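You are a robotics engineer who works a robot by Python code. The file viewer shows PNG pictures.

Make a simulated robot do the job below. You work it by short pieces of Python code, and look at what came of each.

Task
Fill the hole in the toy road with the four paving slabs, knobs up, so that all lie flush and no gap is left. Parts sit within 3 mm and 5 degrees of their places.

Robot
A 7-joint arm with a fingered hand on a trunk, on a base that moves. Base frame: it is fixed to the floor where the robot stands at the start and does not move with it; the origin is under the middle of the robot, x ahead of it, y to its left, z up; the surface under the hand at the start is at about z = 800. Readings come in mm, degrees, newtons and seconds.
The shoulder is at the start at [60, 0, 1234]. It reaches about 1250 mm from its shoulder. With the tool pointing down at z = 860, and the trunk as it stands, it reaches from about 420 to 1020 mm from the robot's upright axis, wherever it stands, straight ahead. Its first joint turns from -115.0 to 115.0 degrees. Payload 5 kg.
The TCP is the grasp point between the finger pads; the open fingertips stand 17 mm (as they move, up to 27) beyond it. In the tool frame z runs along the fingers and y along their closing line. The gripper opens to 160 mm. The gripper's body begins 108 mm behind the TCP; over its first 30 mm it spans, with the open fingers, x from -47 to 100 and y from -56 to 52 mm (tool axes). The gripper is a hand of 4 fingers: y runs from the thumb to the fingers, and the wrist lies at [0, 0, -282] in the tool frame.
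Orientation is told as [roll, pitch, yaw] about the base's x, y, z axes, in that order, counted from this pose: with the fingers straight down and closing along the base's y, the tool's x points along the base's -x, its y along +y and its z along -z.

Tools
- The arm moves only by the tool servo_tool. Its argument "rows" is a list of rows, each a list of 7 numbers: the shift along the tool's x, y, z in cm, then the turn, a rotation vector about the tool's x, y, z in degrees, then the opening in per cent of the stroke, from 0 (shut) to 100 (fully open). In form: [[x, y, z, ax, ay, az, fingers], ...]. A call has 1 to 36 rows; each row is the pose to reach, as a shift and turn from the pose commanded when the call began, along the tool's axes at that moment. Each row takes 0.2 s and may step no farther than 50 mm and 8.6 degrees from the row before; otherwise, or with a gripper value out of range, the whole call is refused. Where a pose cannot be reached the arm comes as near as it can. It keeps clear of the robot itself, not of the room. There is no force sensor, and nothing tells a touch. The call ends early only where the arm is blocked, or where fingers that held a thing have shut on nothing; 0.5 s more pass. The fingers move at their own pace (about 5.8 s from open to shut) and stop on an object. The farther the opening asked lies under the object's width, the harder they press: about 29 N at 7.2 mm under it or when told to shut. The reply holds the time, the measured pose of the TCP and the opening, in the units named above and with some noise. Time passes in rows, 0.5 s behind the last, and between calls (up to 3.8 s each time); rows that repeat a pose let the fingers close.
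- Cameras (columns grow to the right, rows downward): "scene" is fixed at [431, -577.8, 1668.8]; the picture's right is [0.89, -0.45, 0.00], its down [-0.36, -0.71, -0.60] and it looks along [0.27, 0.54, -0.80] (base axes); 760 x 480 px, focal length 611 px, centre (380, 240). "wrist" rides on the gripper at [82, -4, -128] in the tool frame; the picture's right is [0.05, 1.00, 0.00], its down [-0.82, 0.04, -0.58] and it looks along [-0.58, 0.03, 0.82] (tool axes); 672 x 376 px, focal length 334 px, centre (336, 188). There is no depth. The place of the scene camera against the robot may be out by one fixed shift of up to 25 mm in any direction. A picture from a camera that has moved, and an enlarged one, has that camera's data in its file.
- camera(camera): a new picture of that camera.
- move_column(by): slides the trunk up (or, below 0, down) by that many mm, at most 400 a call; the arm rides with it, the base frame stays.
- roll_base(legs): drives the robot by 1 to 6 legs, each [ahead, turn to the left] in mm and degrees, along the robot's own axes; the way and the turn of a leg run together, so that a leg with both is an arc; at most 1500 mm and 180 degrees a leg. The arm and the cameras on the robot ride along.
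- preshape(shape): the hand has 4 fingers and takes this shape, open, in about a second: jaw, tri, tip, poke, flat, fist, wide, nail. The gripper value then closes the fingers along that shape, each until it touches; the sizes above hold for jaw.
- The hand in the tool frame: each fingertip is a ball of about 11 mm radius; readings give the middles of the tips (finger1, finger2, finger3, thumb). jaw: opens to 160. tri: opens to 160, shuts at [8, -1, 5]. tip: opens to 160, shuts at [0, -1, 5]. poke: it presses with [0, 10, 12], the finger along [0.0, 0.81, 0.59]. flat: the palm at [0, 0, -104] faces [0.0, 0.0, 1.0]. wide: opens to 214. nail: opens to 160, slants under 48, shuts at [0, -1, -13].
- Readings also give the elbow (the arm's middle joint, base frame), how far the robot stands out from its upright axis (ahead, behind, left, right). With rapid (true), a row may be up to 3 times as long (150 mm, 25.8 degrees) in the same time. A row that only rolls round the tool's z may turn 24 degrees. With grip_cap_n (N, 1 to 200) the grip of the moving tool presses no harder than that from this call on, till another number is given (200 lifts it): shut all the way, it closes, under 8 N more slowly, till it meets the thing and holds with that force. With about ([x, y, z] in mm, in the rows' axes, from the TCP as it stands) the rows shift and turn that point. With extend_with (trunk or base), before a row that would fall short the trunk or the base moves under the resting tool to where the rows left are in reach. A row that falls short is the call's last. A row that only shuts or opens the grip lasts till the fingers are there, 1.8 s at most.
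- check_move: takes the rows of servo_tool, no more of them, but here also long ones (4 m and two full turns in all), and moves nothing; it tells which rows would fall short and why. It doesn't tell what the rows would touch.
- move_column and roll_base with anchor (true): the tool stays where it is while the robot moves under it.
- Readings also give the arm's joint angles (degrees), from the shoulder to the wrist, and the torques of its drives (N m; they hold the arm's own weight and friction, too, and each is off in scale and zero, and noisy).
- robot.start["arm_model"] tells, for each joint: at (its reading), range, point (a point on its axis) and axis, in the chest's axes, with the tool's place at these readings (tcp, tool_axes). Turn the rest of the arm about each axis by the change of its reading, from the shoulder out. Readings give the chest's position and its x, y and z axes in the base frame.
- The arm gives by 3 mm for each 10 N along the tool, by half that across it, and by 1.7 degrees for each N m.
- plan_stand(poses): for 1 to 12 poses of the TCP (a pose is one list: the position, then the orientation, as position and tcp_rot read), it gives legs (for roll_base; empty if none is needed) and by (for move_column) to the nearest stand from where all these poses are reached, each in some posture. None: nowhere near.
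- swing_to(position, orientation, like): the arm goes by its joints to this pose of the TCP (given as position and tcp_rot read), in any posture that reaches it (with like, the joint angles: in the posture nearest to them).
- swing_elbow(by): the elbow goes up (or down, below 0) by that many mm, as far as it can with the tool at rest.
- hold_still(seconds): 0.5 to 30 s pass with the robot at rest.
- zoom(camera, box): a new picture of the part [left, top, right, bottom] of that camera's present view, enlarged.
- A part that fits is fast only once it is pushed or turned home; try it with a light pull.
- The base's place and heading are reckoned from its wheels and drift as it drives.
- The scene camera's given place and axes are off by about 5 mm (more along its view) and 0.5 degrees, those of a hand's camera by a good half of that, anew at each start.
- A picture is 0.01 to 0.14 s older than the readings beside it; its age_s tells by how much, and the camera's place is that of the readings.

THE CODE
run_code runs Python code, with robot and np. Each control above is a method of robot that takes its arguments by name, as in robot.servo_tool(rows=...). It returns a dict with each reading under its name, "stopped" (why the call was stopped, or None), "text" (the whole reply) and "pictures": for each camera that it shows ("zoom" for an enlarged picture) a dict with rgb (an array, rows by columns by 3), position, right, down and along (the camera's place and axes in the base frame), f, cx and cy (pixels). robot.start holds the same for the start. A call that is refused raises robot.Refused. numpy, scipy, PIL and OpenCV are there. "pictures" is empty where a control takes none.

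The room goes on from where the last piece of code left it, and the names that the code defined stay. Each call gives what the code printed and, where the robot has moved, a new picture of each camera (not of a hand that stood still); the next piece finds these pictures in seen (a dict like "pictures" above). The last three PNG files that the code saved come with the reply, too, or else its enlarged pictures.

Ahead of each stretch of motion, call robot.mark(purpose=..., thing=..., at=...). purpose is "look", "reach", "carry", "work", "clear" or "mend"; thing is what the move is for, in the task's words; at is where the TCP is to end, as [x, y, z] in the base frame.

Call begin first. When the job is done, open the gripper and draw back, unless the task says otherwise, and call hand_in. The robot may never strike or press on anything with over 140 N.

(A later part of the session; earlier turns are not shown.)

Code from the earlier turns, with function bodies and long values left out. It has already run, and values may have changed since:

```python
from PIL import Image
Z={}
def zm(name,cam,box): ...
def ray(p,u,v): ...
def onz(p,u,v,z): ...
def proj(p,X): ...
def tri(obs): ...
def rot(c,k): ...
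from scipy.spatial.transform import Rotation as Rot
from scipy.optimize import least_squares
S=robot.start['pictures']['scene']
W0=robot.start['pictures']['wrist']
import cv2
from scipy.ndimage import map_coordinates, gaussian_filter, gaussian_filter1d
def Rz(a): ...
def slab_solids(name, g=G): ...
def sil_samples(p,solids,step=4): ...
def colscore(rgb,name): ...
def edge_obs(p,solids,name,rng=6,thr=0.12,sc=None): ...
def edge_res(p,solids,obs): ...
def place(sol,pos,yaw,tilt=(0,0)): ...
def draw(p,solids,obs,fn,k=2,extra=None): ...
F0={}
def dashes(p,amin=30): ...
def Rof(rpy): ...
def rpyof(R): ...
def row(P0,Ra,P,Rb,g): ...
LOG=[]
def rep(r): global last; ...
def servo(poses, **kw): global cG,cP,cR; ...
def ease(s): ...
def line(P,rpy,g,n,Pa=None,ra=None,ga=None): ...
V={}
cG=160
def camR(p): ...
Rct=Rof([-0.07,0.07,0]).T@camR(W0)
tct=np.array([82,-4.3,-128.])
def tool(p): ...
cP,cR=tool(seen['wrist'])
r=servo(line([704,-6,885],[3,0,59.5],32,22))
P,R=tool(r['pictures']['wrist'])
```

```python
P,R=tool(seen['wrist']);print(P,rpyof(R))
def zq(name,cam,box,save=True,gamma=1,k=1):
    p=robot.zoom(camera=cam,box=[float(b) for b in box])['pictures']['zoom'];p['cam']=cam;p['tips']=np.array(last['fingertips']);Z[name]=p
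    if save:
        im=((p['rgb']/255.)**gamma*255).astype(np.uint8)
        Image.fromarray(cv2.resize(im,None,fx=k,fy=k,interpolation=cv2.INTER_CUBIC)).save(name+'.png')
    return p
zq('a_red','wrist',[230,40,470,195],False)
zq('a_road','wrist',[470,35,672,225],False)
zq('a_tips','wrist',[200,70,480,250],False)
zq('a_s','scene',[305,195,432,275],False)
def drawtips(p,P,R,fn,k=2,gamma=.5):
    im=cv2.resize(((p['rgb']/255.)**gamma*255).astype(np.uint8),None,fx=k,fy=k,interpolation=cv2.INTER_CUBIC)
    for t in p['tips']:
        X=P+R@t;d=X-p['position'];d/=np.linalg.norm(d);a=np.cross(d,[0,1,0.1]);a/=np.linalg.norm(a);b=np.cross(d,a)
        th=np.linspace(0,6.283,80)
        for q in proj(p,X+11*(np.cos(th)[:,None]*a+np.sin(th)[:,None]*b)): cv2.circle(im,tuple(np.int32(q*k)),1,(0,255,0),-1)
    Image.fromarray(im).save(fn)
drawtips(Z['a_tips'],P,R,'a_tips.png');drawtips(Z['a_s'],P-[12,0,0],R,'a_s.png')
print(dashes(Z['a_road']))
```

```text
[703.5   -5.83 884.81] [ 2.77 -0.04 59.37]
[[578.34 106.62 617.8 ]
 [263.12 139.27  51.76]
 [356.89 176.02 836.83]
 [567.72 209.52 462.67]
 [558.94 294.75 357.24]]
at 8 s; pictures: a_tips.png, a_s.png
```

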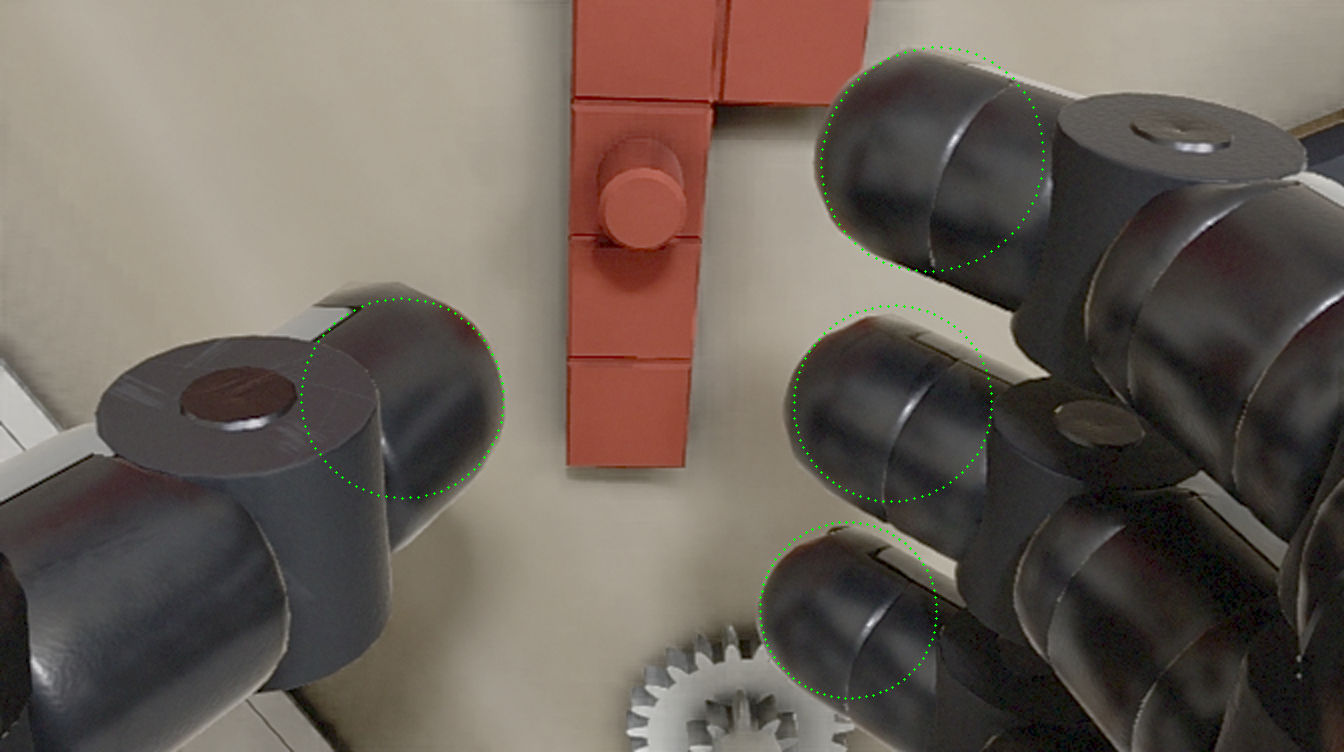

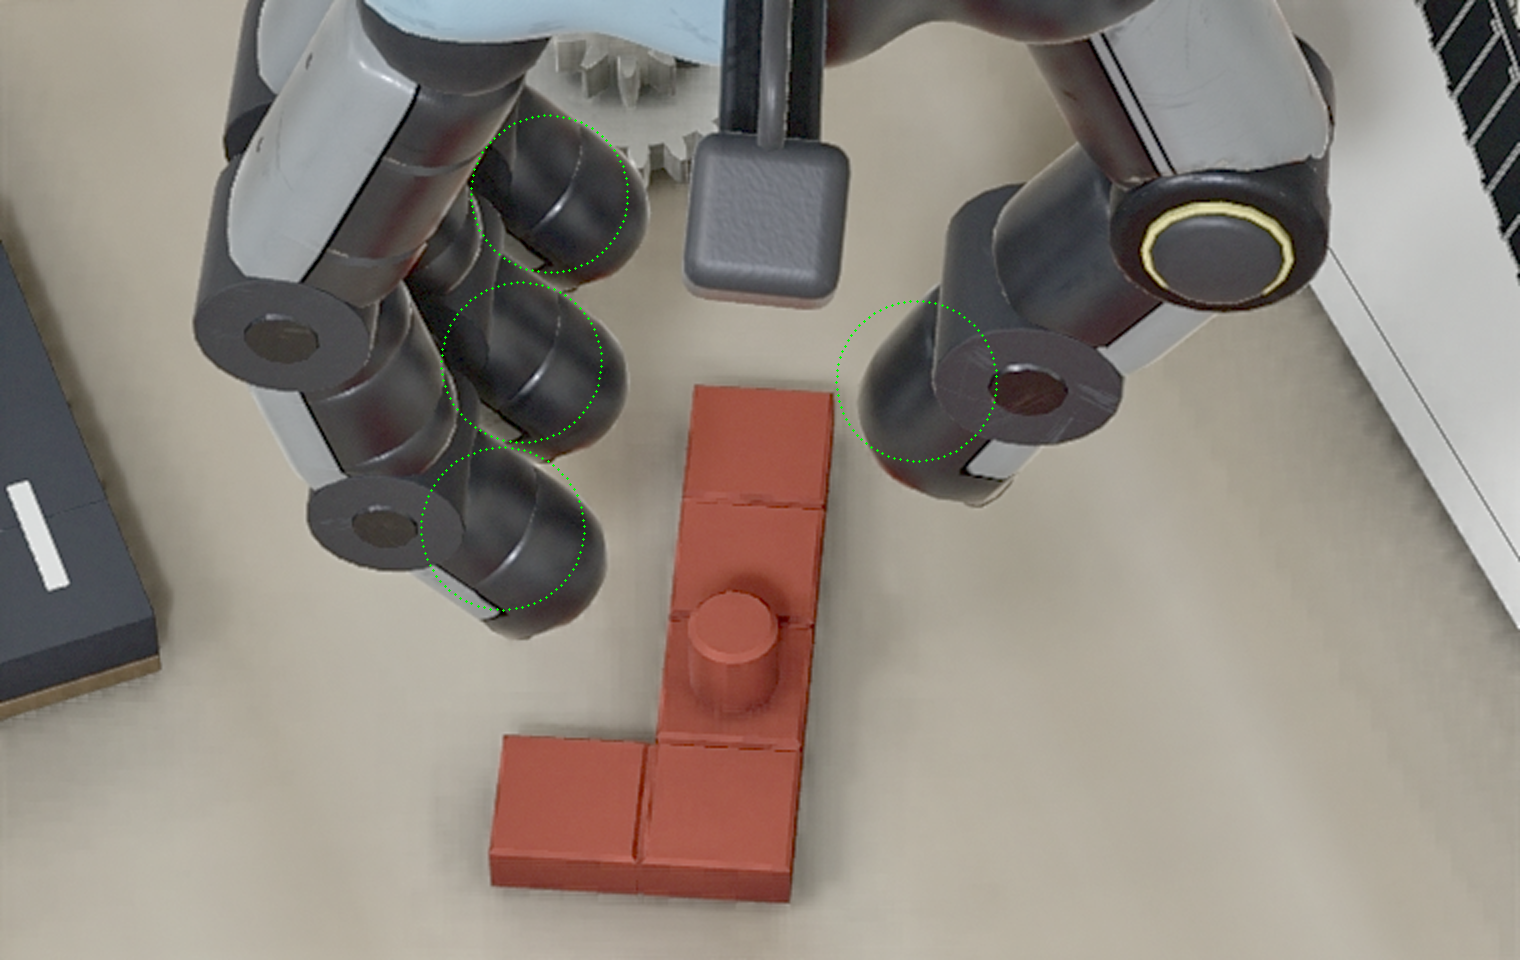

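```python
class Par:
    def __init__(s): s.v={};s.m={};s.sd={}
    def add(s,k,val,sd=None):
        if k in s.v: return
        s.v[k]=np.atleast_1d(np.array(val,float));s.m[k]=s.v[k].copy();s.sd[k]=np.ones(len(s.v[k]))*(1e3 if sd is None else np.array(sd,float))
X=Par()
X.add('sc',[13,0,0,0,0,0],[15,15,15,.5,.5,.5]);X.add('wc',[0]*6,[2,2,2,.3,.3,.3]);X.add('zt',800,10)
X.add('geo',[22,.5,9,6.5,13,.7],[.05,.2,.5,.2,.7,.2]);X.add('rg',[44.6,40.2,12.2],[.5,.5,.4]);X.add('rb',11,.4)
X.add('road',[586,144,-5.3]);X.add('fs',[0,0],[.002,.002])
for n in F0: X.add(n,F0[n][:3]+[12,0,0])
def geo(v): return dict(zip(['p','c','t','r','h','ch'],v['geo']))
def rv(a): return Rot.from_rotvec(a,degrees=True).as_matrix()
ST={}
def station(name,p,sd=[.25]*3+[.03]*3):
    ST[name]=tool(p);X.add('st_'+name,[0]*6,sd)
    t=np.array(last['fingertips']);X.add('tp_'+name,[t[0,1],t[1,1],t[2,1],t[3,1],t[:3,2].mean(),t[3,2]],[.5,.5,.5,.5,.3,.5])
def stool(v,st):
    P,R=ST[st];d=v['st_'+st];return P+d[:3],rv(d[3:])@R
def cam(v,key,st):
    p=Z[key]
    if p['rgb'].shape[1]==760: M=rv(v['sc'][3:])@camR(S);pos=S['position']+v['sc'][:3];f=p['f']*(1+v['fs'][0])
    else:
        P,R=stool(v,st);M=R@rv(v['wc'][3:])@Rct;pos=P+R@(tct+v['wc'][:3]);f=p['f']*(1+v['fs'][1])
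    return dict(rgb=p['rgb'],position=pos,right=M[:,0],down=M[:,1],along=M[:,2],f=f,cx=p['cx'],cy=p['cy'])
def slab(v,pk):
    n=pk.split('_')[0];q=v[pk];g=geo(v)
    if len(q)==3: return place(slab_solids(n,g),[q[0],q[1],v['zt'][0]+g['t']],q[2])
    return place(slab_solids(n,g),q[:3],q[3],q[4:6])
def roadpt(v,L):
    L=np.atleast_2d(np.array(L,float));q=v['road'];return L@Rz(q[2]).T+[q[0],q[1],v['zt'][0]+v['rg'][2]]
def dashpts(v): return roadpt(v,[(i*v['rg'][0],j*v['rg'][1],0) for i in(-1,1) for j in range(-2,3)])
def tips(v,st):
    P,R=stool(v,st);t=v['tp_'+st];return np.array([[30,t[0],t[4]],[0,t[1],t[4]],[-30,t[2],t[4]],[0,t[3],t[5]]])@R.T+P
OB={}
def observe(key,st,kind,rng=5):
    v=X.v;c=cam(v,key,st)
    if kind=='dash':
        D=dashes(Z[key]);Q=proj(c,dashpts(v));o=[]
        dist=np.linalg.norm(dashpts(v)-c['position'],axis=1)
        for u,w,a in D:
            i=np.argmin(np.hypot(*(Q-[u,w]).T))
            L=np.array([(i//5*2-1)*v['rg'][0],(i%5-2)*v['rg'][1],0])+np.array([(-1.75,-10,0),(1.75,-10,0),(1.75,10,0),(-1.75,10,0)])
            q=proj(c,roadpt(v,L)).astype(np.float32);m=cv2.moments(q);cc=np.array([m['m10'],m['m01']])/m['m00']
            if np.hypot(*(Q[i]-[u,w]))<6*c['f']/dist[i] and .8<a/m['m00']<1.15: o.append((i,*(np.array([u,w])-(cc-Q[i])),a/m['m00']))
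        o=np.array(o)
        if len(o): o=o[np.abs(o[:,3]-np.median(o[:,3]))<.05]
    elif kind=='tips':
        T=tips(v,st);g=np.log(gaussian_filter(c['rgb'].astype(float).mean(2),.6)+40);o=[];P,R=stool(v,st)
        for i,t in enumerate(T):
            q=proj(c,t)[0];rp=11*c['f']/((t-c['position'])@c['along'])
            d=proj(c,t+R@[0,(1 if i==3 else -1),0])[0]-q;a0=np.arctan2(d[1],d[0])
            for a in a0+np.radians(np.arange(-25,26,5) if i==3 else np.arange(-40,41,5)):
                ts=np.arange(-rng-3,rng+3.01,.25);n=np.array([np.cos(a),np.sin(a)]);qq=q+(rp+ts)[:,None]*n
                if qq.min()<1 or qq[:,0].max()>g.shape[1]-2 or qq[:,1].max()>g.shape[0]-2: continue
                w=map_coordinates(g,[qq[:,1]-.5,qq[:,0]-.5],order=1);m=12+np.argmax(gaussian_filter1d(w,3,order=1)[12:-12])
                if m in(12,len(ts)-13) or w[m+10]-w[m-10]<.35: continue
                o.append((i,*qq[m]))
        o=np.array(o)
    else: o=edge_obs(c,slab(v,kind),kind.split('_')[0],rng)
    OB[key,st,kind]=o;return len(o)
def resid(v,k):
    key,st,kind=k;o=OB[k]
    if len(o)==0: return np.zeros(0)
    c=cam(v,key,st)
    if kind=='dash': return (proj(c,dashpts(v)[o[:,0].astype(int)])-o[:,1:3]).ravel()/.2
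    if kind=='tips':
        T=tips(v,st)[o[:,0].astype(int)]-c['position']
        d=c['along']+np.outer((o[:,1]-c['cx'])/c['f'],c['right'])+np.outer((o[:,2]-c['cy'])/c['f'],c['down']);d/=np.linalg.norm(d,axis=1)[:,None]
        return (np.linalg.norm(np.cross(T,d),axis=1)-v['rb'][0])/.4
    return edge_res(c,slab(v,kind),o)/1.0
def solve(keys=None,obs=None,show=True):
    keys=list(X.v) if keys is None else keys;obs=list(OB) if obs is None else obs
    sp=np.cumsum([len(X.v[k]) for k in keys])[:-1]
    def un(x): v=dict(X.v);v.update(zip(keys,np.split(x,sp)));return v
    def f(x):
        v=un(x);r=np.concatenate([resid(v,k) for k in obs]);r=np.sign(r)*np.sqrt(2*np.log1p(r*r/2))
        return np.concatenate([r]+[(v[k]-X.m[k])/X.sd[k] for k in keys])
    r=least_squares(f,np.concatenate([X.v[k] for k in keys]),x_scale='jac',max_nfev=25);X.v=un(r.x)
    sd=dict(zip(keys,np.split(np.sqrt(np.diag(np.linalg.pinv(r.jac.T@r.jac))),sp)))
    if show:
        for k in keys:
            if show is True or k in show: print(k,X.v[k],'+-',sd[k])
        print([(k[0],k[2],len(OB[k]),round(float(np.sqrt(np.mean(resid(X.v,k)**2))),2)) for k in obs if len(OB[k])])
    return sd
Z['r_red']=V['roll']['w'][0]
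station('0',W0,[1,1,.2,.03,.03,.15]);station('r',Z['r_red']);station('a',Z['a_red'])
X.v['sc'][:3]=[13,-3,-1]
L=[(n,'0',n) for n in F0]+[('road','0','dash'),('road1','0','dash'),('road2','0','dash'),('w_road','0','dash'),('w_red','0','red'),('w_grey','0','grey'),('r_red','r','red'),('a_red','a','red'),('a_road','a','dash'),('a_tips','a','tips'),('a_s','a','tips'),('a_s','a','red')]
import time;t0=time.time()
for rng in(16,8,3):
    for k in L: observe(*k,rng)
    solve(show=rng==3)
print(time.time()-t0)
```

```text
sc [11.56  8.96 -0.3  -0.25 -0.1   0.14] +- [2.29 1.67 1.79 0.04 0.03 0.22]
wc [ 0.5   0.85 -1.16  0.09  0.25  0.05] +- [0.39 0.41 0.54 0.03 0.05 0.21]
zt [802.69] +- [0.58]
geo [21.95  0.54  8.92  6.09 14.2   0.71] +- [0.04 0.01 0.2  0.13 0.26 0.19]
rg [44.44 39.94 12.59] +- [0.07 0.07 0.15]
rb [10.76] +- [0.2]
road [583.95 145.44  -5.18] +- [0.62 0.53 0.22]
fs [-0. -0.] +- [0. 0.]
red [702.    -4.54  59.45] +- [0.3  0.3  0.22]
blue [ 852.02 -295.66   -7.7 ] +- [1.21 0.84 0.22]
yellow [ 977.23 -313.63  -16.45] +- [1.33 1.25 0.23]
grey [ 647.05 -316.99  -19.73] +- [1.26 0.59 0.22]
st_0 [ 0.48  1.48  0.05 -0.05  0.   -0.05] +- [0.27 0.29 0.18 0.03 0.03 0.03]
tp_0 [ 26.6  26.9  26.  -27.6   6.2   3.9] +- [0.5 0.5 0.5 0.5 0.3 0.5]
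st_r [ 0.04  0.07  0.04  0.01 -0.    0.01] +- [0.22 0.22 0.22 0.03 0.03 0.03]
tp_r [ 26.6  26.9  26.  -27.6   6.2   3.9] +- [0.5 0.5 0.5 0.5 0.3 0.5]
st_a [-0.07 -0.16 -0.13  0.02  0.04 -0.01] +- [0.22 0.22 0.21 0.03 0.03 0.03]
tp_a [ 26.48  26.51  26.5  -27.14   6.18   4.03] +- [0.28 0.26 0.28 0.36 0.28 0.41]
[('red', 'red', 201, 0.24), ('blue', 'blue', 245, 0.25), ('yellow', 'yellow', 199, 0.56), ('grey', 'grey', 270, 0.36), ('road', 'dash', 10, 0.24), ('road1', 'dash', 7, 0.24), ('road2', 'dash', 5, 0.21), ('w_road', 'dash', 5, 0.42), ('w_red', 'red', 227, 0.41), ('w_grey', 'grey', 150, 1.22), ('r_red', 'red', 199, 0.44), ('a_red', 'red', 225, 0.41), ('a_road', 'dash', 3, 0.25), ('a_tips', 'tips', 59, 0.37), ('a_s', 'tips', 61, 0.33), ('a_s', 'red', 201, 0.24)]
45.27113938331604
at 8 s; pictures: none, as the robot has not moved
```

```python
MID=np.array([0,-.5,5.1])
def now():
    p=robot.camera(camera='wrist')['pictures']['wrist'];P,R=tool(p);print(' tool',P,rpyof(R),'err',P-cP,rpyof(R)-rpyof(cR));return P,R
P,R=now();eP=P-cP
Rg=Rof([3.2,0,59.6]);K=np.array([*X.v['red'][:2],X.v['zt'][0]+9+11.3])
Pg=K-Rg@MID;print(Pg)
servo(line(Pg-eP+[0,0,5],[3.2,0,59.6],24,7));now()
zq('b_red','wrist',[230,70,470,260],True,.6,2);zq('b_s','scene',[305,205,432,285],True,.6,2);zq('b_road','wrist',[470,35,672,260],False)
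station('b',Z['b_red'])
L=[('b_red','b','red'),('b_red','b','tips'),('b_s','b','tips'),('b_road','b','dash')]
for k in L: observe(*k,5)
solve()
```

```text
tool [703.5   -5.83 884.81] [ 2.77 -0.04 59.37] err [-0.5   0.17 -0.19] [-0.23 -0.04 -0.13]
[701.82  -4.43 828.11]
stop None t 9.8 pos [701.1, -5.2, 833.0] rot [3.0, 0.0, 59.4] w 23.6 
 tips [[30.2, 21.9, 6.0], [0.5, 21.5, 6.1], [-29.2, 21.9, 5.4], [-0.1, -24.5, 3.7]] 
 q [21.8, 52.7, 26.0, 110.0, -41.4, 29.6, -116.3] tq [-2.67, -38.23, 3.37, -6.01, -0.01, 0.37, -0.16] chest [42.0, 0.4, 1233.4]
 cmd [702.32  -4.61 833.3 ] [ 3.2 -0.  59.6]
 tool [704.18  -4.07 833.07] [ 2.79  0.06 59.43] err [ 1.86  0.54 -0.23] [-0.41  0.06 -0.17]
sc [12.74  9.09 -0.65 -0.26 -0.11  0.19] +- [2.16 1.58 1.73 0.04 0.03 0.2 ]
wc [ 0.69  0.6  -1.    0.1   0.16 -0.01] +- [0.37 0.36 0.49 0.03 0.05 0.2 ]
zt [802.51] +- [0.5]
geo [21.95  0.54  8.93  6.1  14.15  0.71] +- [0.03 0.01 0.2  0.13 0.26 0.19]
rg [44.43 39.92 12.56] +- [0.07 0.06 0.15]
rb [10.77] +- [0.16]
road [584.57 145.29  -5.12] +- [0.56 0.51 0.2 ]
fs [-0. -0.] +- [0. 0.]
red [702.77  -4.54  59.51] +- [0.26 0.27 0.2 ]
blue [ 853.09 -295.45   -7.65] +- [1.13 0.76 0.21]
yellow [ 978.35 -313.3   -16.39] +- [1.24 1.15 0.22]
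grey [ 648.13 -316.99  -19.68] +- [1.18 0.5  0.21]
st_0 [ 0.81  1.6   0.05 -0.05  0.01 -0.06] +- [0.25 0.28 0.18 0.03 0.03 0.03]
tp_0 [ 26.6  26.9  26.  -27.6   6.2   3.9] +- [0.5 0.5 0.5 0.5 0.3 0.5]
st_r [ 0.27  0.2   0.1   0.01 -0.02  0.01] +- [0.21 0.21 0.22 0.03 0.03 0.03]
tp_r [ 26.6  26.9  26.  -27.6   6.2   3.9] +- [0.5 0.5 0.5 0.5 0.3 0.5]
st_a [ 0.44 -0.25 -0.13  0.01  0.03 -0.01] +- [0.17 0.18 0.19 0.03 0.03 0.03]
tp_a [ 26.29  26.35  26.37 -27.3    6.18   4.  ] +- [0.24 0.21 0.23 0.29 0.25 0.4 ]
st_b [-0.76 -0.06 -0.05  0.    0.    0.01] +- [0.19 0.2  0.22 0.03 0.03 0.03]
tp_b [ 22.16  21.93  22.16 -23.65   5.76   3.95] +- [0.39 0.23 0.24 0.3  0.26 0.44]
[('red', 'red', 201, 0.24), ('blue', 'blue', 245, 0.25), ('yellow', 'yellow', 199, 0.56), ('grey', 'grey', 270, 0.36), ('road', 'dash', 10, 0.23), ('road1', 'dash', 7, 0.27), ('road2', 'dash', 5, 0.22), ('w_road', 'dash', 5, 0.51), ('w_red', 'red', 227, 0.41), ('w_grey', 'grey', 150, 1.24), ('r_red', 'red', 199, 0.43), ('a_red', 'red', 225, 0.41), ('a_road', 'dash', 3, 0.46), ('a_tips', 'tips', 59, 0.36), ('a_s', 'tips', 61, 0.33), ('a_s', 'red', 201, 0.25), ('b_red', 'red', 27, 0.79), ('b_red', 'tips', 33, 0.33)]
at 10 s; pictures: scene, wrist, b_red.png, b_s.png
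```

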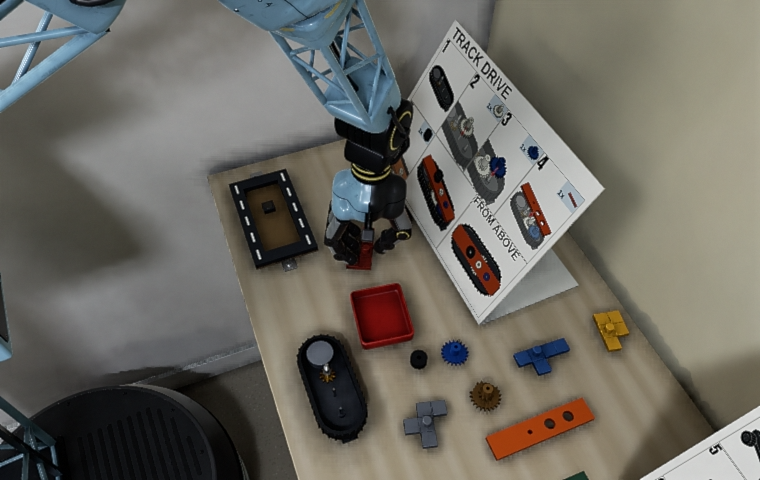

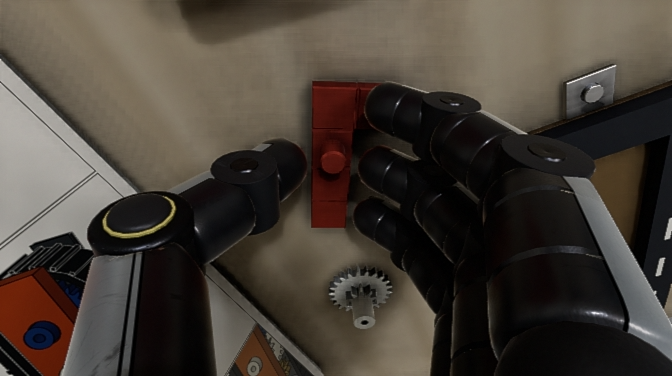

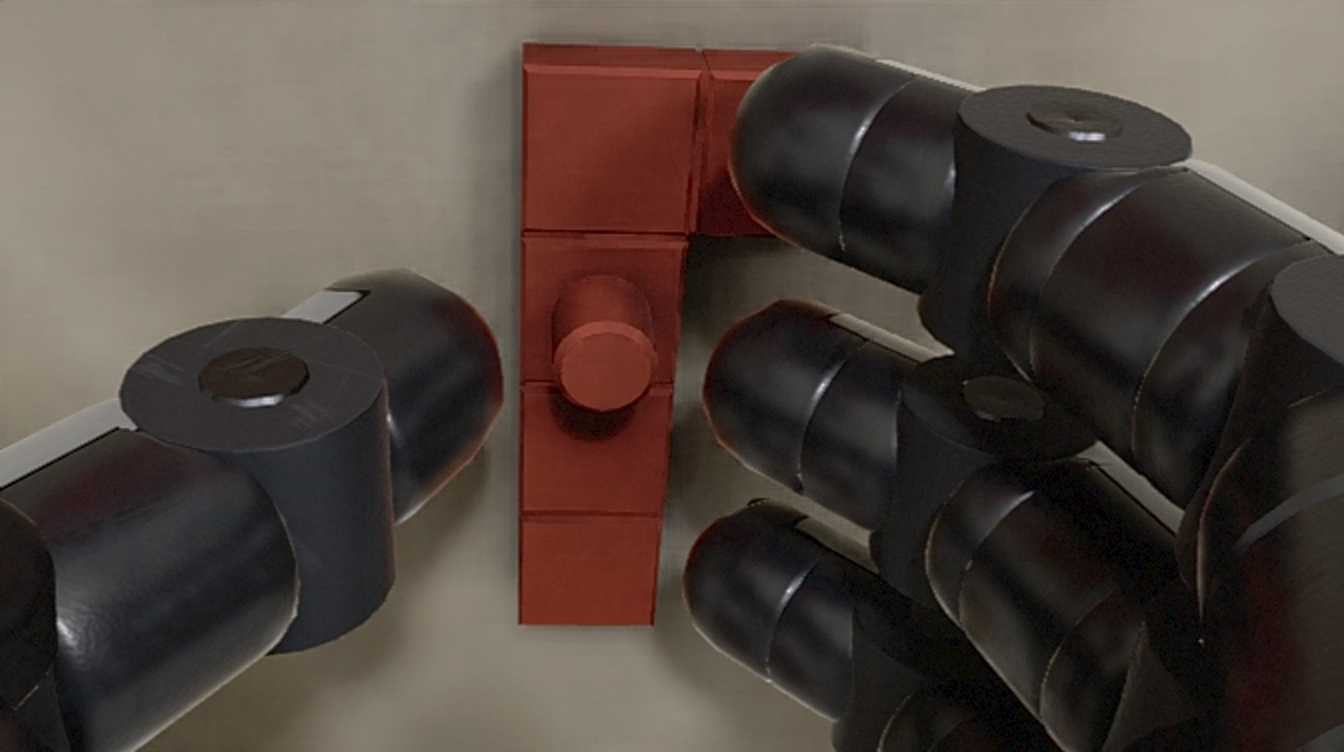

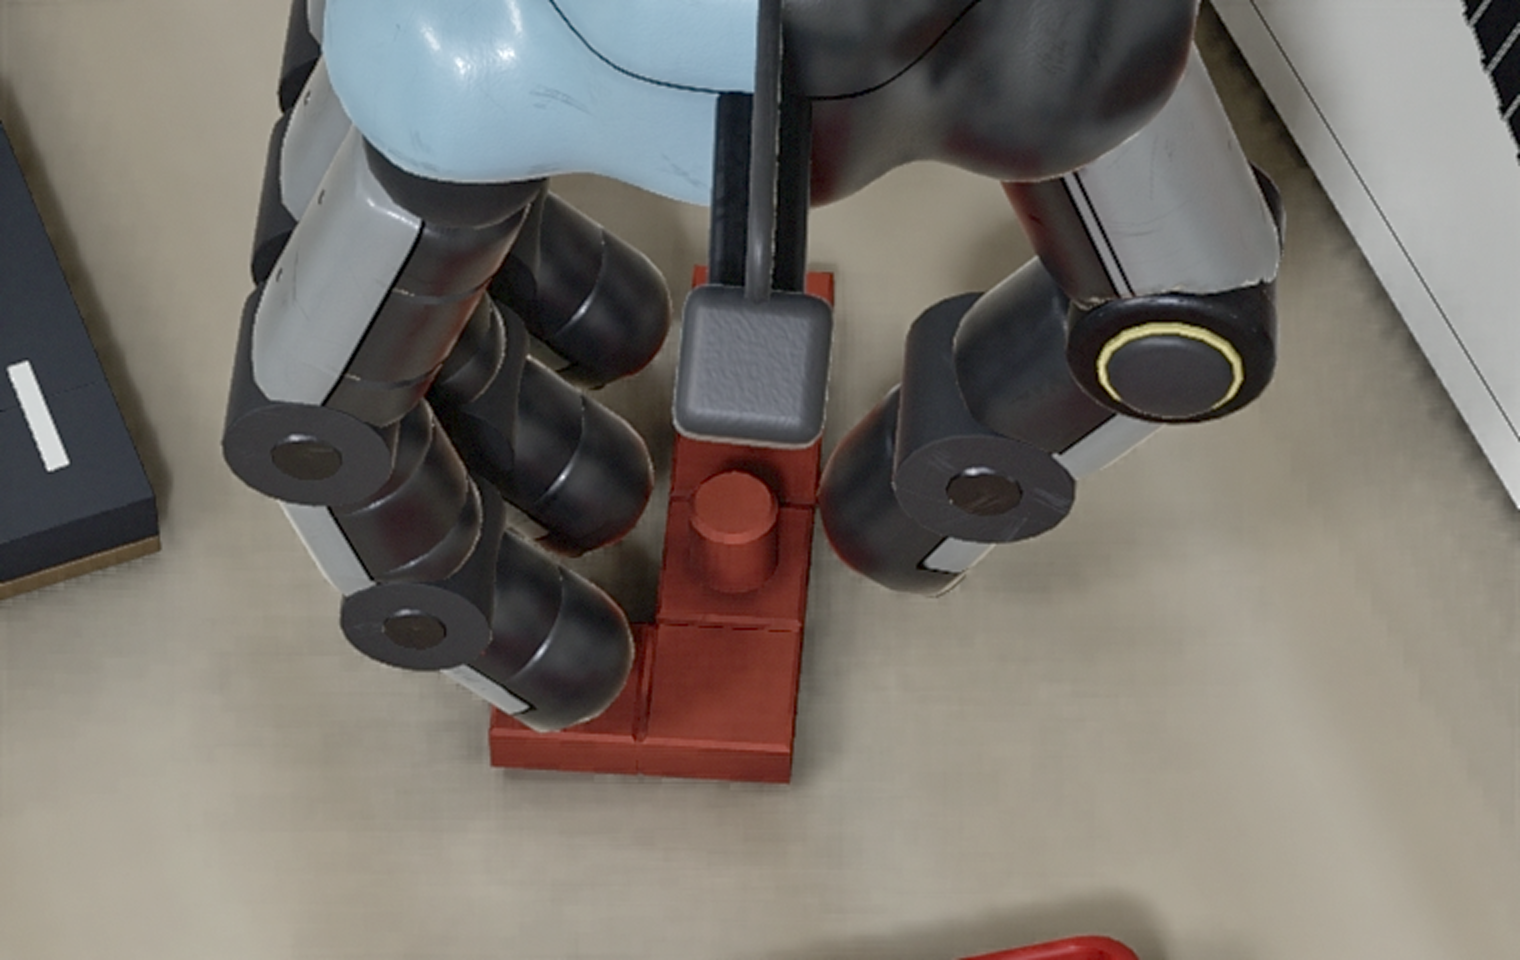

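```python
def station(name,p,sd=[.6]*3+[.06]*3):
    P,R=tool(p);P=(P+np.array(last['position'])+2*cP)/4
    R=Rot.from_matrix([R,Rof(last['tcp_rot'])]).mean().as_matrix()
    ST[name]=(P,R);X.add('st_'+name,[0]*6,sd);CMD[name]=(cP.copy(),cR.copy())
    t=np.array(last['fingertips']);X.add('tp_'+name,[t[0,1],t[1,1],t[2,1],t[3,1],t[:3,2].mean(),t[3,2]],[.5,.5,.5,.5,.3,.5])
CMD={'a':(np.array([704,-6,885.]),Rof([3,0,59.5])),'b':(cP.copy(),cR.copy())}
for s,i in(('a',1),('b',2)):
    P,R=ST[s];ST[s]=((P+np.array(LOG[i]['position'])+2*CMD[s][0])/4,Rot.from_matrix([R,Rof(LOG[i]['tcp_rot'])]).mean().as_matrix())
    X.sd['st_'+s]=np.array([.5]*3+[.06]*3);X.v['st_'+s][:]=0
X.sd['st_0']=np.array([1.5,1.5,.6,.08,.08,.15]);X.sd['st_r']=np.array([.9,.9,.6,.08,.08,.08])
for k in L: OB.pop(k)
solve(show=False)
for rng in(10,5):
    for k in L+[('b_s','b','red')]: observe(*k,rng)
    solve(['st_b','tp_b'],L,show=False)
solve()
def rel(st,n):
    T=tips(X.v,st);K=np.array([*X.v[n][:2],X.v['zt'][0]+X.v['geo'][2]]);P,R=stool(X.v,st)
    print('tool',P,rpyof(R),'minus cmd',P-CMD[st][0]);print('tips rel. knob foot\n',T-K,'mid',(T[1]+T[3])/2-K);return (T[1]+T[3])/2-K
rel('a','red');rel('b','red')
```

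```text
sc [12.3   7.14  1.25 -0.24 -0.07  0.18] +- [2.21 1.75 1.87 0.04 0.03 0.21]
wc [ 0.73  0.41 -1.37  0.11  0.22  0.02] +- [0.41 0.39 0.58 0.05 0.07 0.2 ]
zt [802.13] +- [0.67]
geo [21.97  0.52  8.89  6.09 14.26  0.72] +- [0.04 0.01 0.2  0.13 0.27 0.19]
rg [44.51 39.99 12.7 ] +- [0.08 0.08 0.15]
rb [10.81] +- [0.16]
road [584.24 145.46  -5.15] +- [0.66 0.65 0.21]
fs [-0. -0.] +- [0. 0.]
red [702.58  -4.64  59.5 ] +- [0.41 0.44 0.21]
blue [ 853.01 -296.2    -7.67] +- [1.2  0.88 0.21]
yellow [ 978.38 -314.12  -16.4 ] +- [1.33 1.25 0.22]
grey [ 647.75 -317.7   -19.69] +- [1.23 0.68 0.21]
st_0 [ 0.93  1.89  0.05 -0.06  0.06 -0.06] +- [0.46 0.46 0.37 0.05 0.07 0.05]
tp_0 [ 26.6  26.9  26.  -27.6   6.2   3.9] +- [0.5 0.5 0.5 0.5 0.3 0.5]
st_r [ 0.24  0.34  0.15  0.03 -0.02  0.05] +- [0.5  0.5  0.43 0.08 0.08 0.05]
tp_r [ 26.6  26.9  26.  -27.6   6.2   3.9] +- [0.5 0.5 0.5 0.5 0.3 0.5]
st_a [ 0.21 -0.28 -0.52  0.    0.03  0.  ] +- [0.33 0.33 0.31 0.05 0.05 0.04]
tp_a [ 26.16  26.2   26.2  -27.58   6.19   3.98] +- [0.24 0.22 0.24 0.31 0.24 0.4 ]
st_b [-0.39 -0.04  0.38  0.03 -0.03 -0.02] +- [0.33 0.33 0.34 0.06 0.06 0.05]
tp_b [ 22.06  21.86  21.98 -23.92   5.79   3.86] +- [0.38 0.22 0.24 0.32 0.24 0.45]
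[('red', 'red', 201, 0.23), ('blue', 'blue', 245, 0.26), ('yellow', 'yellow', 199, 0.57), ('grey', 'grey', 270, 0.35), ('road', 'dash', 10, 0.23), ('road1', 'dash', 7, 0.26), ('road2', 'dash', 5, 0.25), ('w_road', 'dash', 5, 0.29), ('w_red', 'red', 227, 0.41), ('w_grey', 'grey', 150, 1.25), ('r_red', 'red', 199, 0.42), ('a_red', 'red', 225, 0.39), ('a_road', 'dash', 3, 0.33), ('a_tips', 'tips', 59, 0.34), ('a_s', 'tips', 61, 0.33), ('a_s', 'red', 201, 0.24), ('b_red', 'red', 184, 0.53), ('b_red', 'tips', 32, 0.3), ('b_s', 'tips', 28, 0.39), ('b_s', 'red', 128, 0.42)]
tool [703.74  -5.96 884.21] [ 2.91 -0.01 59.39] minus cmd [-0.26  0.04 -0.79]
tips rel. knob foot
 [[-36.87 -13.67  68.33]
 [-21.63  12.17  68.34]
 [ -6.35  37.99  68.34]
 [ 24.69 -15.24  67.81]] mid [ 1.53 -1.53 68.07]
tool [702.09  -4.66 833.55] [ 2.88 -0.01 59.39] minus cmd [-0.22 -0.06  0.25]
tips rel. knob foot
 [[-34.97 -14.48  17.85]
 [-19.53  11.24  17.84]
 [ -4.36  37.13  17.85]
 [ 19.91 -12.08  17.47]] mid [ 0.19 -0.42 17.65]
at 10 s; pictures: none, as the robot has not moved
```

```python
Pg=cP+[-.2,.4,-6.2]
servo([((cP+Pg)/2,cR,24),(Pg,cR,24),(Pg,cR,0),(Pg,cR,0)],grip_cap_n=15);now()
zq('c_red','wrist',[230,70,470,260],True,.6,2);zq('c_s','scene',[305,205,432,285],True,.6,2)
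station('c',Z['c_red'])
```

```text
stop None t 12.6 pos [702.8, -4.8, 827.6] rot [3.0, -0.1, 59.4] w 5.0 
 tips [[29.4, 4.8, 3.6], [0.6, 15.3, 6.2], [-30.2, 8.4, 8.0], [0.2, -16.0, 2.7]] 
 q [21.6, 53.3, 25.7, 109.7, -41.6, 29.4, -116.2] tq [-2.82, -36.73, 3.9, -5.43, 0.28, 0.32, -0.24] chest [41.9, 0.3, 1233.4]
 cmd [702.12  -4.21 827.1 ] [ 3.2 -0.  59.6]
 tool [701.66  -6.13 827.36] [ 2.86  0.08 59.4 ] err [-0.45 -1.92  0.26] [-0.34  0.08 -0.2 ]
at 13 s; pictures: scene, wrist, c_red.png, c_s.png
```

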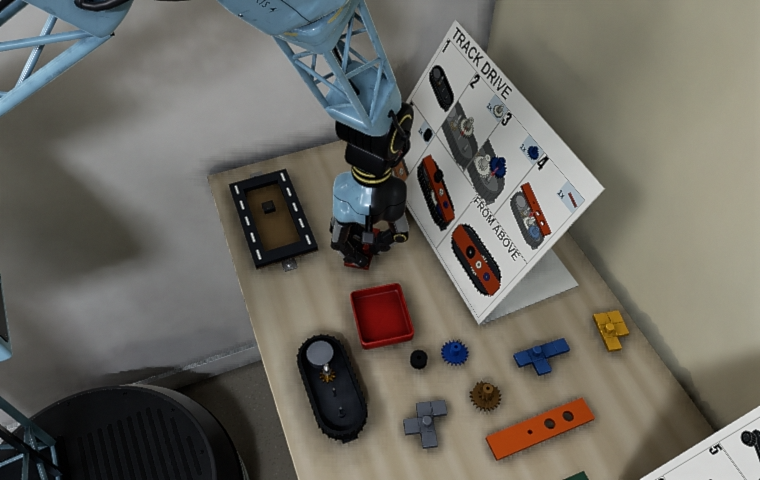

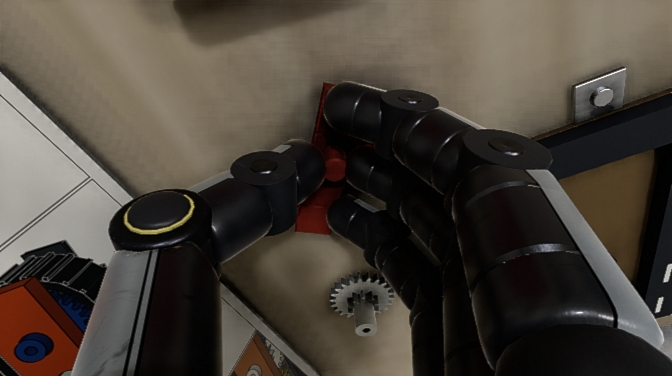

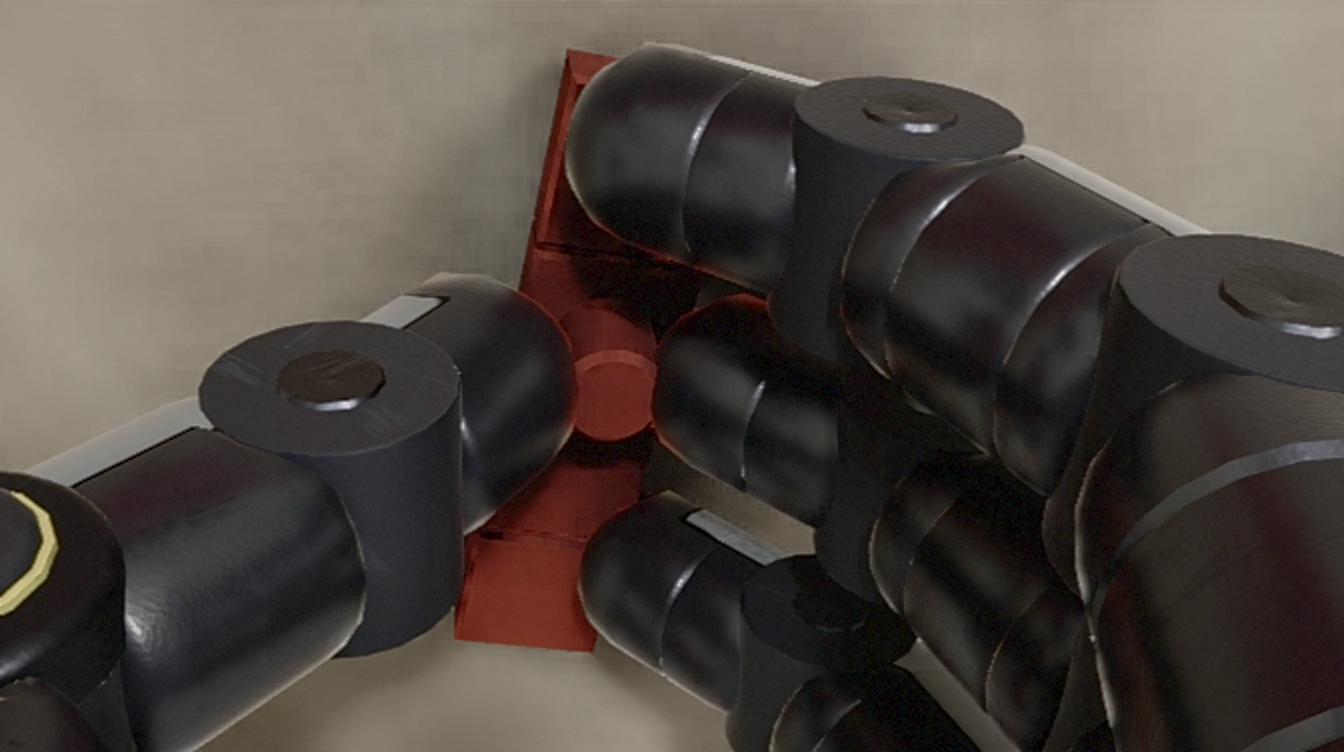

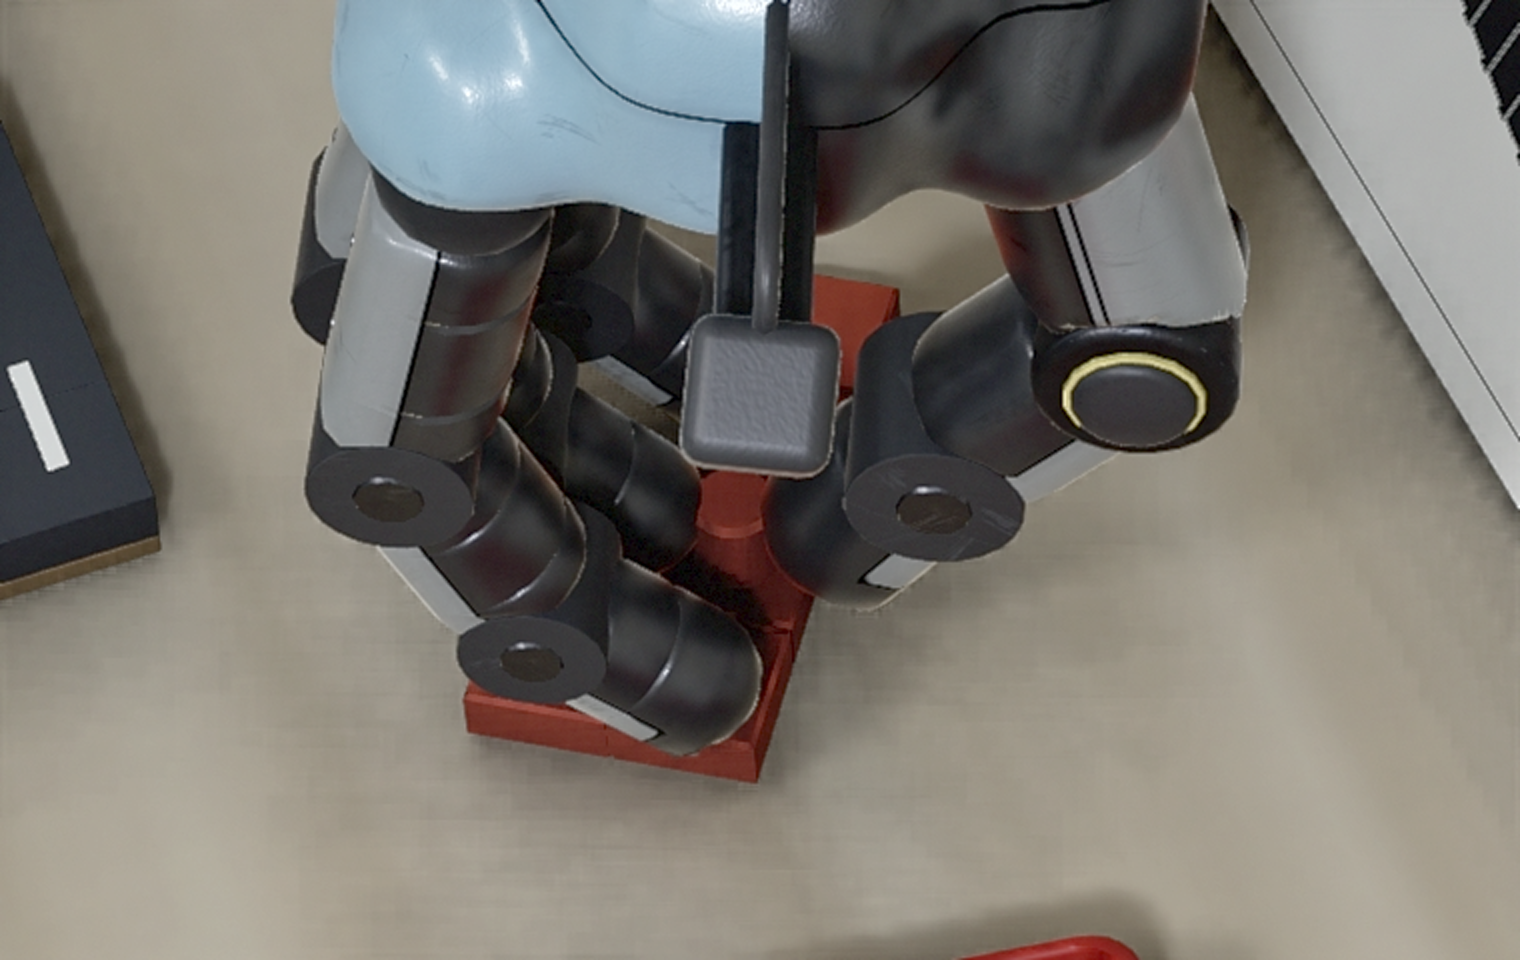

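```python
def fitheld(pk,st,keys,init,sd=[5,5,3,10,5,5],rngs=(14,8,4,3),pics=True):
    X.add(pk,init,sd);L=[(k,st,pk) for k in keys]
    for rng in rngs:
        for k in L: observe(*k,rng)
        solve([pk],L,show=rng==rngs[-1])
    if pics:
        for k in L: draw(cam(X.v,k[0],st),slab(X.v,pk),OB[k],k[0]+'.png')
def slabR(q): return rv([q[4],q[5],0])@Rz(q[3])
def inhand(pk,st):
    q=X.v[pk];P,R=stool(X.v,st);return R.T@(q[:3]-P),R.T@slabR(q)
def toq(P,R):
    n=R[:,2];ax=np.cross([0,0,1],n);t=np.degrees(ax/max(np.linalg.norm(ax),1e-9)*np.arccos(np.clip(n[2],-1,1)));M=rv(t).T@R
    return np.array([*P,np.degrees(np.arctan2(M[1,0],M[0,0])),t[0],t[1]])
def predict(h,st):
    P,R=stool(X.v,st);return toq(P+R@h[0],R@h[1])
fitheld('red_c','c',['c_red','c_s'],[702.5,-4.6,811,50,0,0],pics=False)
hc=inhand('red_c','c');print(hc)
robot.mark(purpose='carry',thing='red paving slab',at=[566,191,831])
servo(line(cP+[0,0,22],rpyof(cR),0,5));now()
zq('d_red','wrist',[230,70,470,260],False);zq('d_s','scene',[305,200,432,280],False)
station('d',Z['d_red']);q=predict(hc,'d');print('pred',q)
fitheld('red_d','d',['d_red','d_s'],q)
```

```text
red_c [703.93  -3.18 808.99  49.75  -2.29  -1.48] +- [0.13 0.24 0.38 0.07 0.28 0.26]
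[('c_red', 'red_c', 76, 0.66), ('c_s', 'red_c', 86, 0.45)]
(array([-2.32, -1.6 , 18.24]), array([[-0.99, -0.17, -0.02],
       [-0.17,  0.98,  0.09],
       [ 0.01,  0.1 , -1.  ]]))
stop None t 14.1 pos [700.6, -3.3, 848.8] rot [2.9, -0.1, 59.4] w 3.2 
 tips [[29.5, 4.7, 3.3], [-0.6, 17.1, 6.9], [-29.4, 0.7, 4.2], [-0.5, -14.2, 1.9]] 
 q [22.5, 51.3, 27.1, 110.3, -40.6, 30.8, -116.8] tq [-2.54, -38.81, 4.39, -6.53, 0.27, 0.57, -0.23] chest [42.1, 0.3, 1233.4]
 cmd [702.12  -4.21 849.1 ] [ 3.2 -0.  59.6]
 tool [702.88  -3.71 849.24] [ 2.74 -0.06 59.37] err [0.76 0.5  0.14] [-0.46 -0.06 -0.23]
pred [703.73  -2.19 830.77  49.74  -2.29  -1.61]
red_d [705.28   2.52 823.72  53.47  -3.79  -6.44] +- [0.15 0.28 0.44 0.07 0.28 0.27]
[('d_red', 'red_d', 66, 0.98), ('d_s', 'red_d', 87, 0.63)]
at 14 s; pictures: scene, wrist, d_red.png, d_s.png
```

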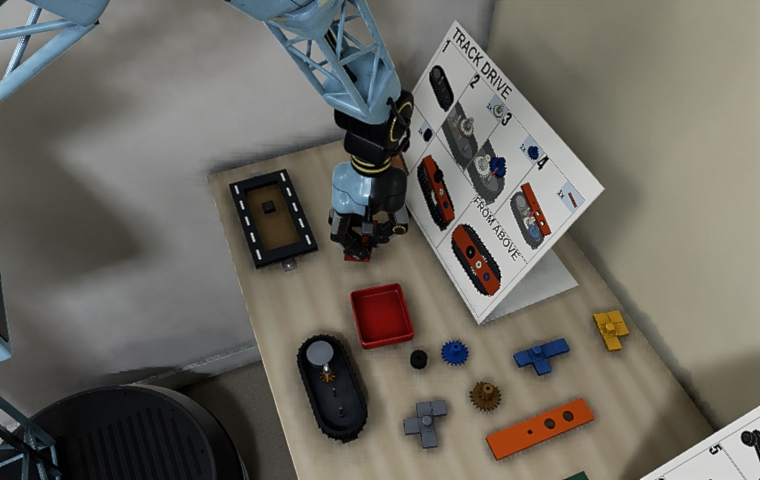

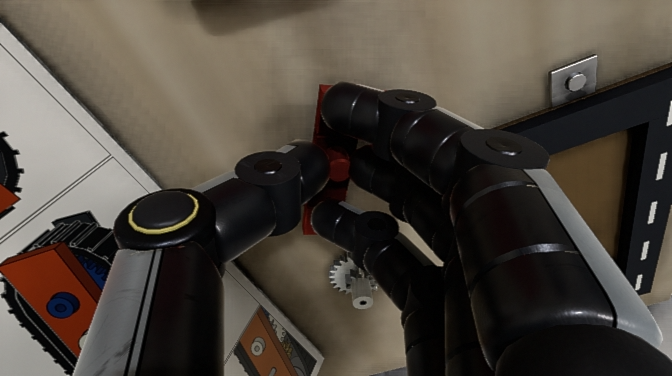

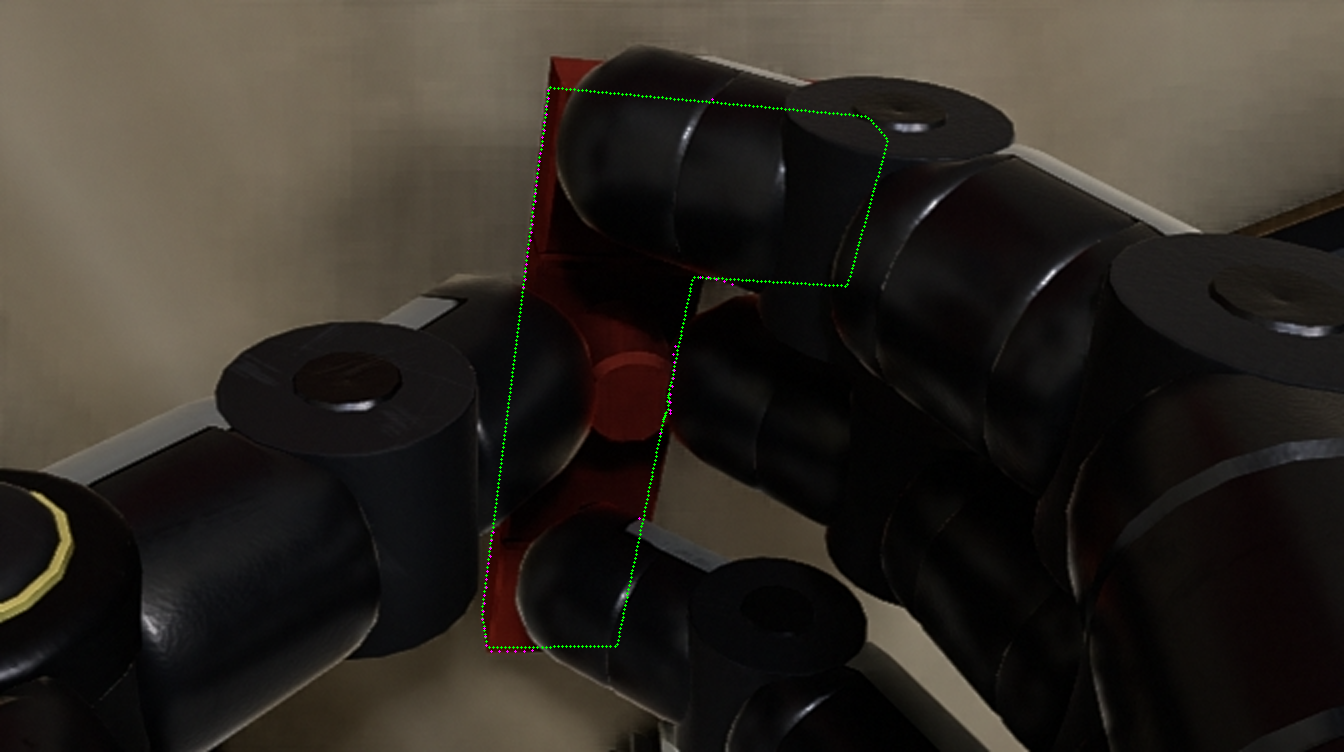

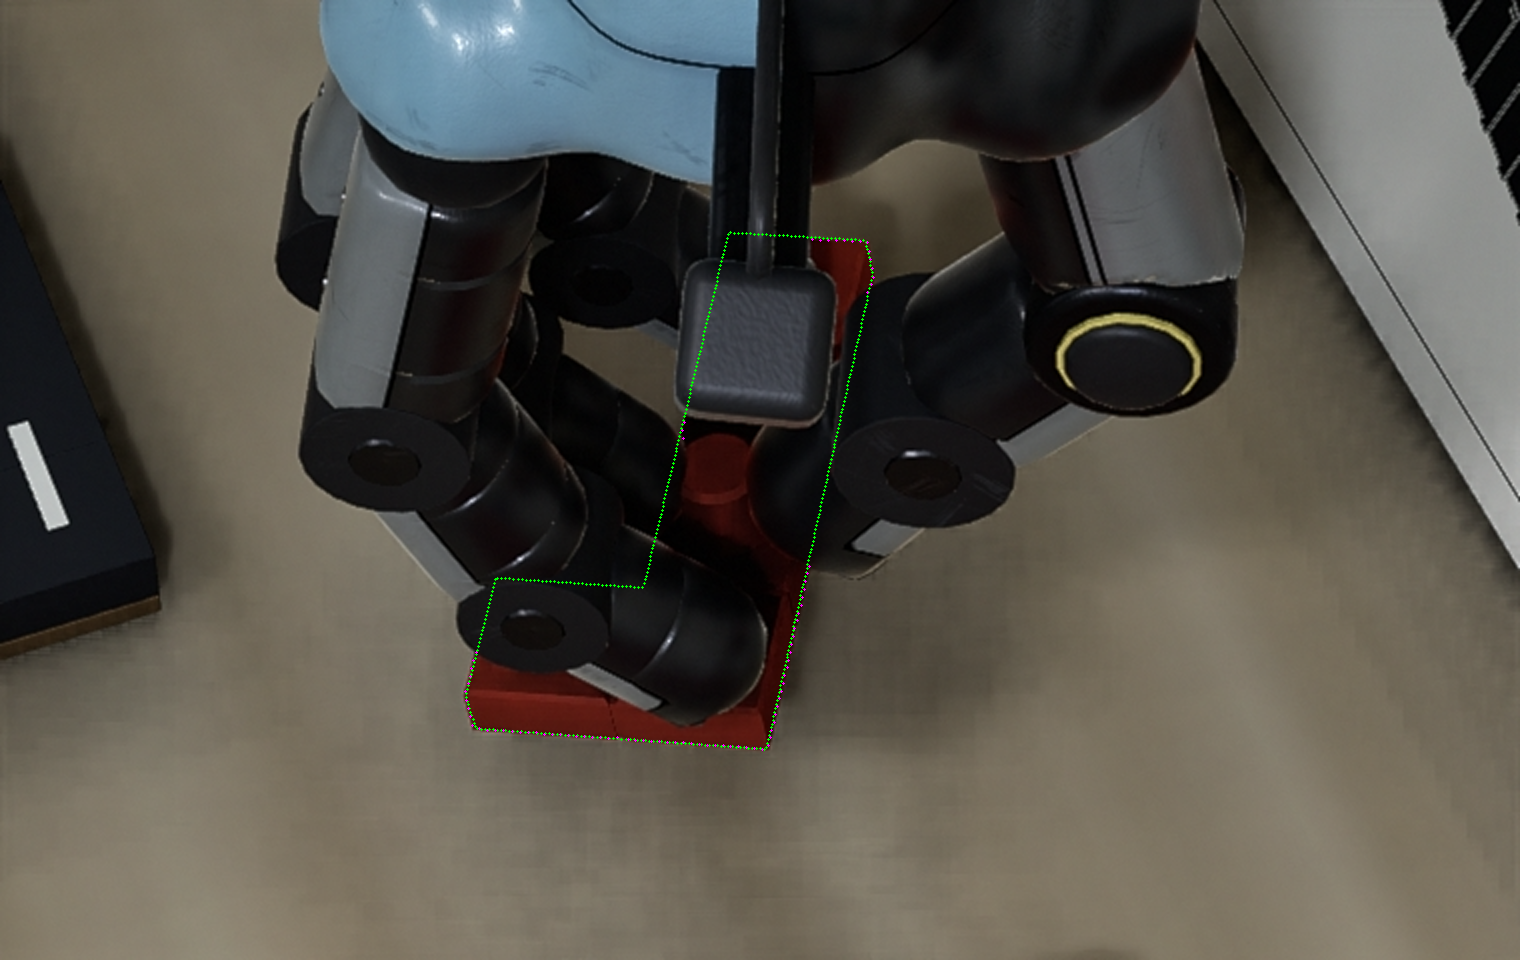

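```python
for k in list(OB):
    if k[2] in('red_c','red_d'): OB.pop(k)
for k in('red_c','red_d'): X.v.pop(k)
P,R=stool(X.v,'d')
Rs=rv(Rz(59.5)@[-10,0,0])@Rz(53)
q=toq(np.array([703.5,-5.5,833]),Rs)
fitheld('red_d','d',['d_red','d_s'],q,sd=[3,3,.3,5,5,5],rngs=(20,12,8,4,3))
hd=inhand('red_d','d');print(hd)
T=np.array(last['fingertips']);print('tips in slab frame\n',(T-hd[0])@hd[1])
c=cam(X.v,'d_red','d');q=X.v['red_d'];print('knob top px',2*proj(c,q[:3]+slabR(q)@[0,0,12.5]))
```

```text
red_d [701.58  -3.27 833.13  53.62  -4.68  -5.37] +- [0.08 0.12 0.2  0.07 0.29 0.26]
[('d_red', 'red_d', 76, 0.41), ('d_s', 'red_d', 46, 0.69)]
(array([-0.3 , -0.19, 15.94]), array([[-0.99, -0.1 , -0.02],
       [-0.1 ,  0.98,  0.17],
       [ 0.01,  0.17, -0.99]]))
tips in slab frame
 [[-30.23  -0.34  12.57]
 [ -1.52  15.41  11.86]
 [ 28.78   1.72  12.41]
 [  1.53 -16.13  11.44]]
knob top px [[629.29 397.22]]
at 14 s; pictures: d_red.png, d_s.png
```

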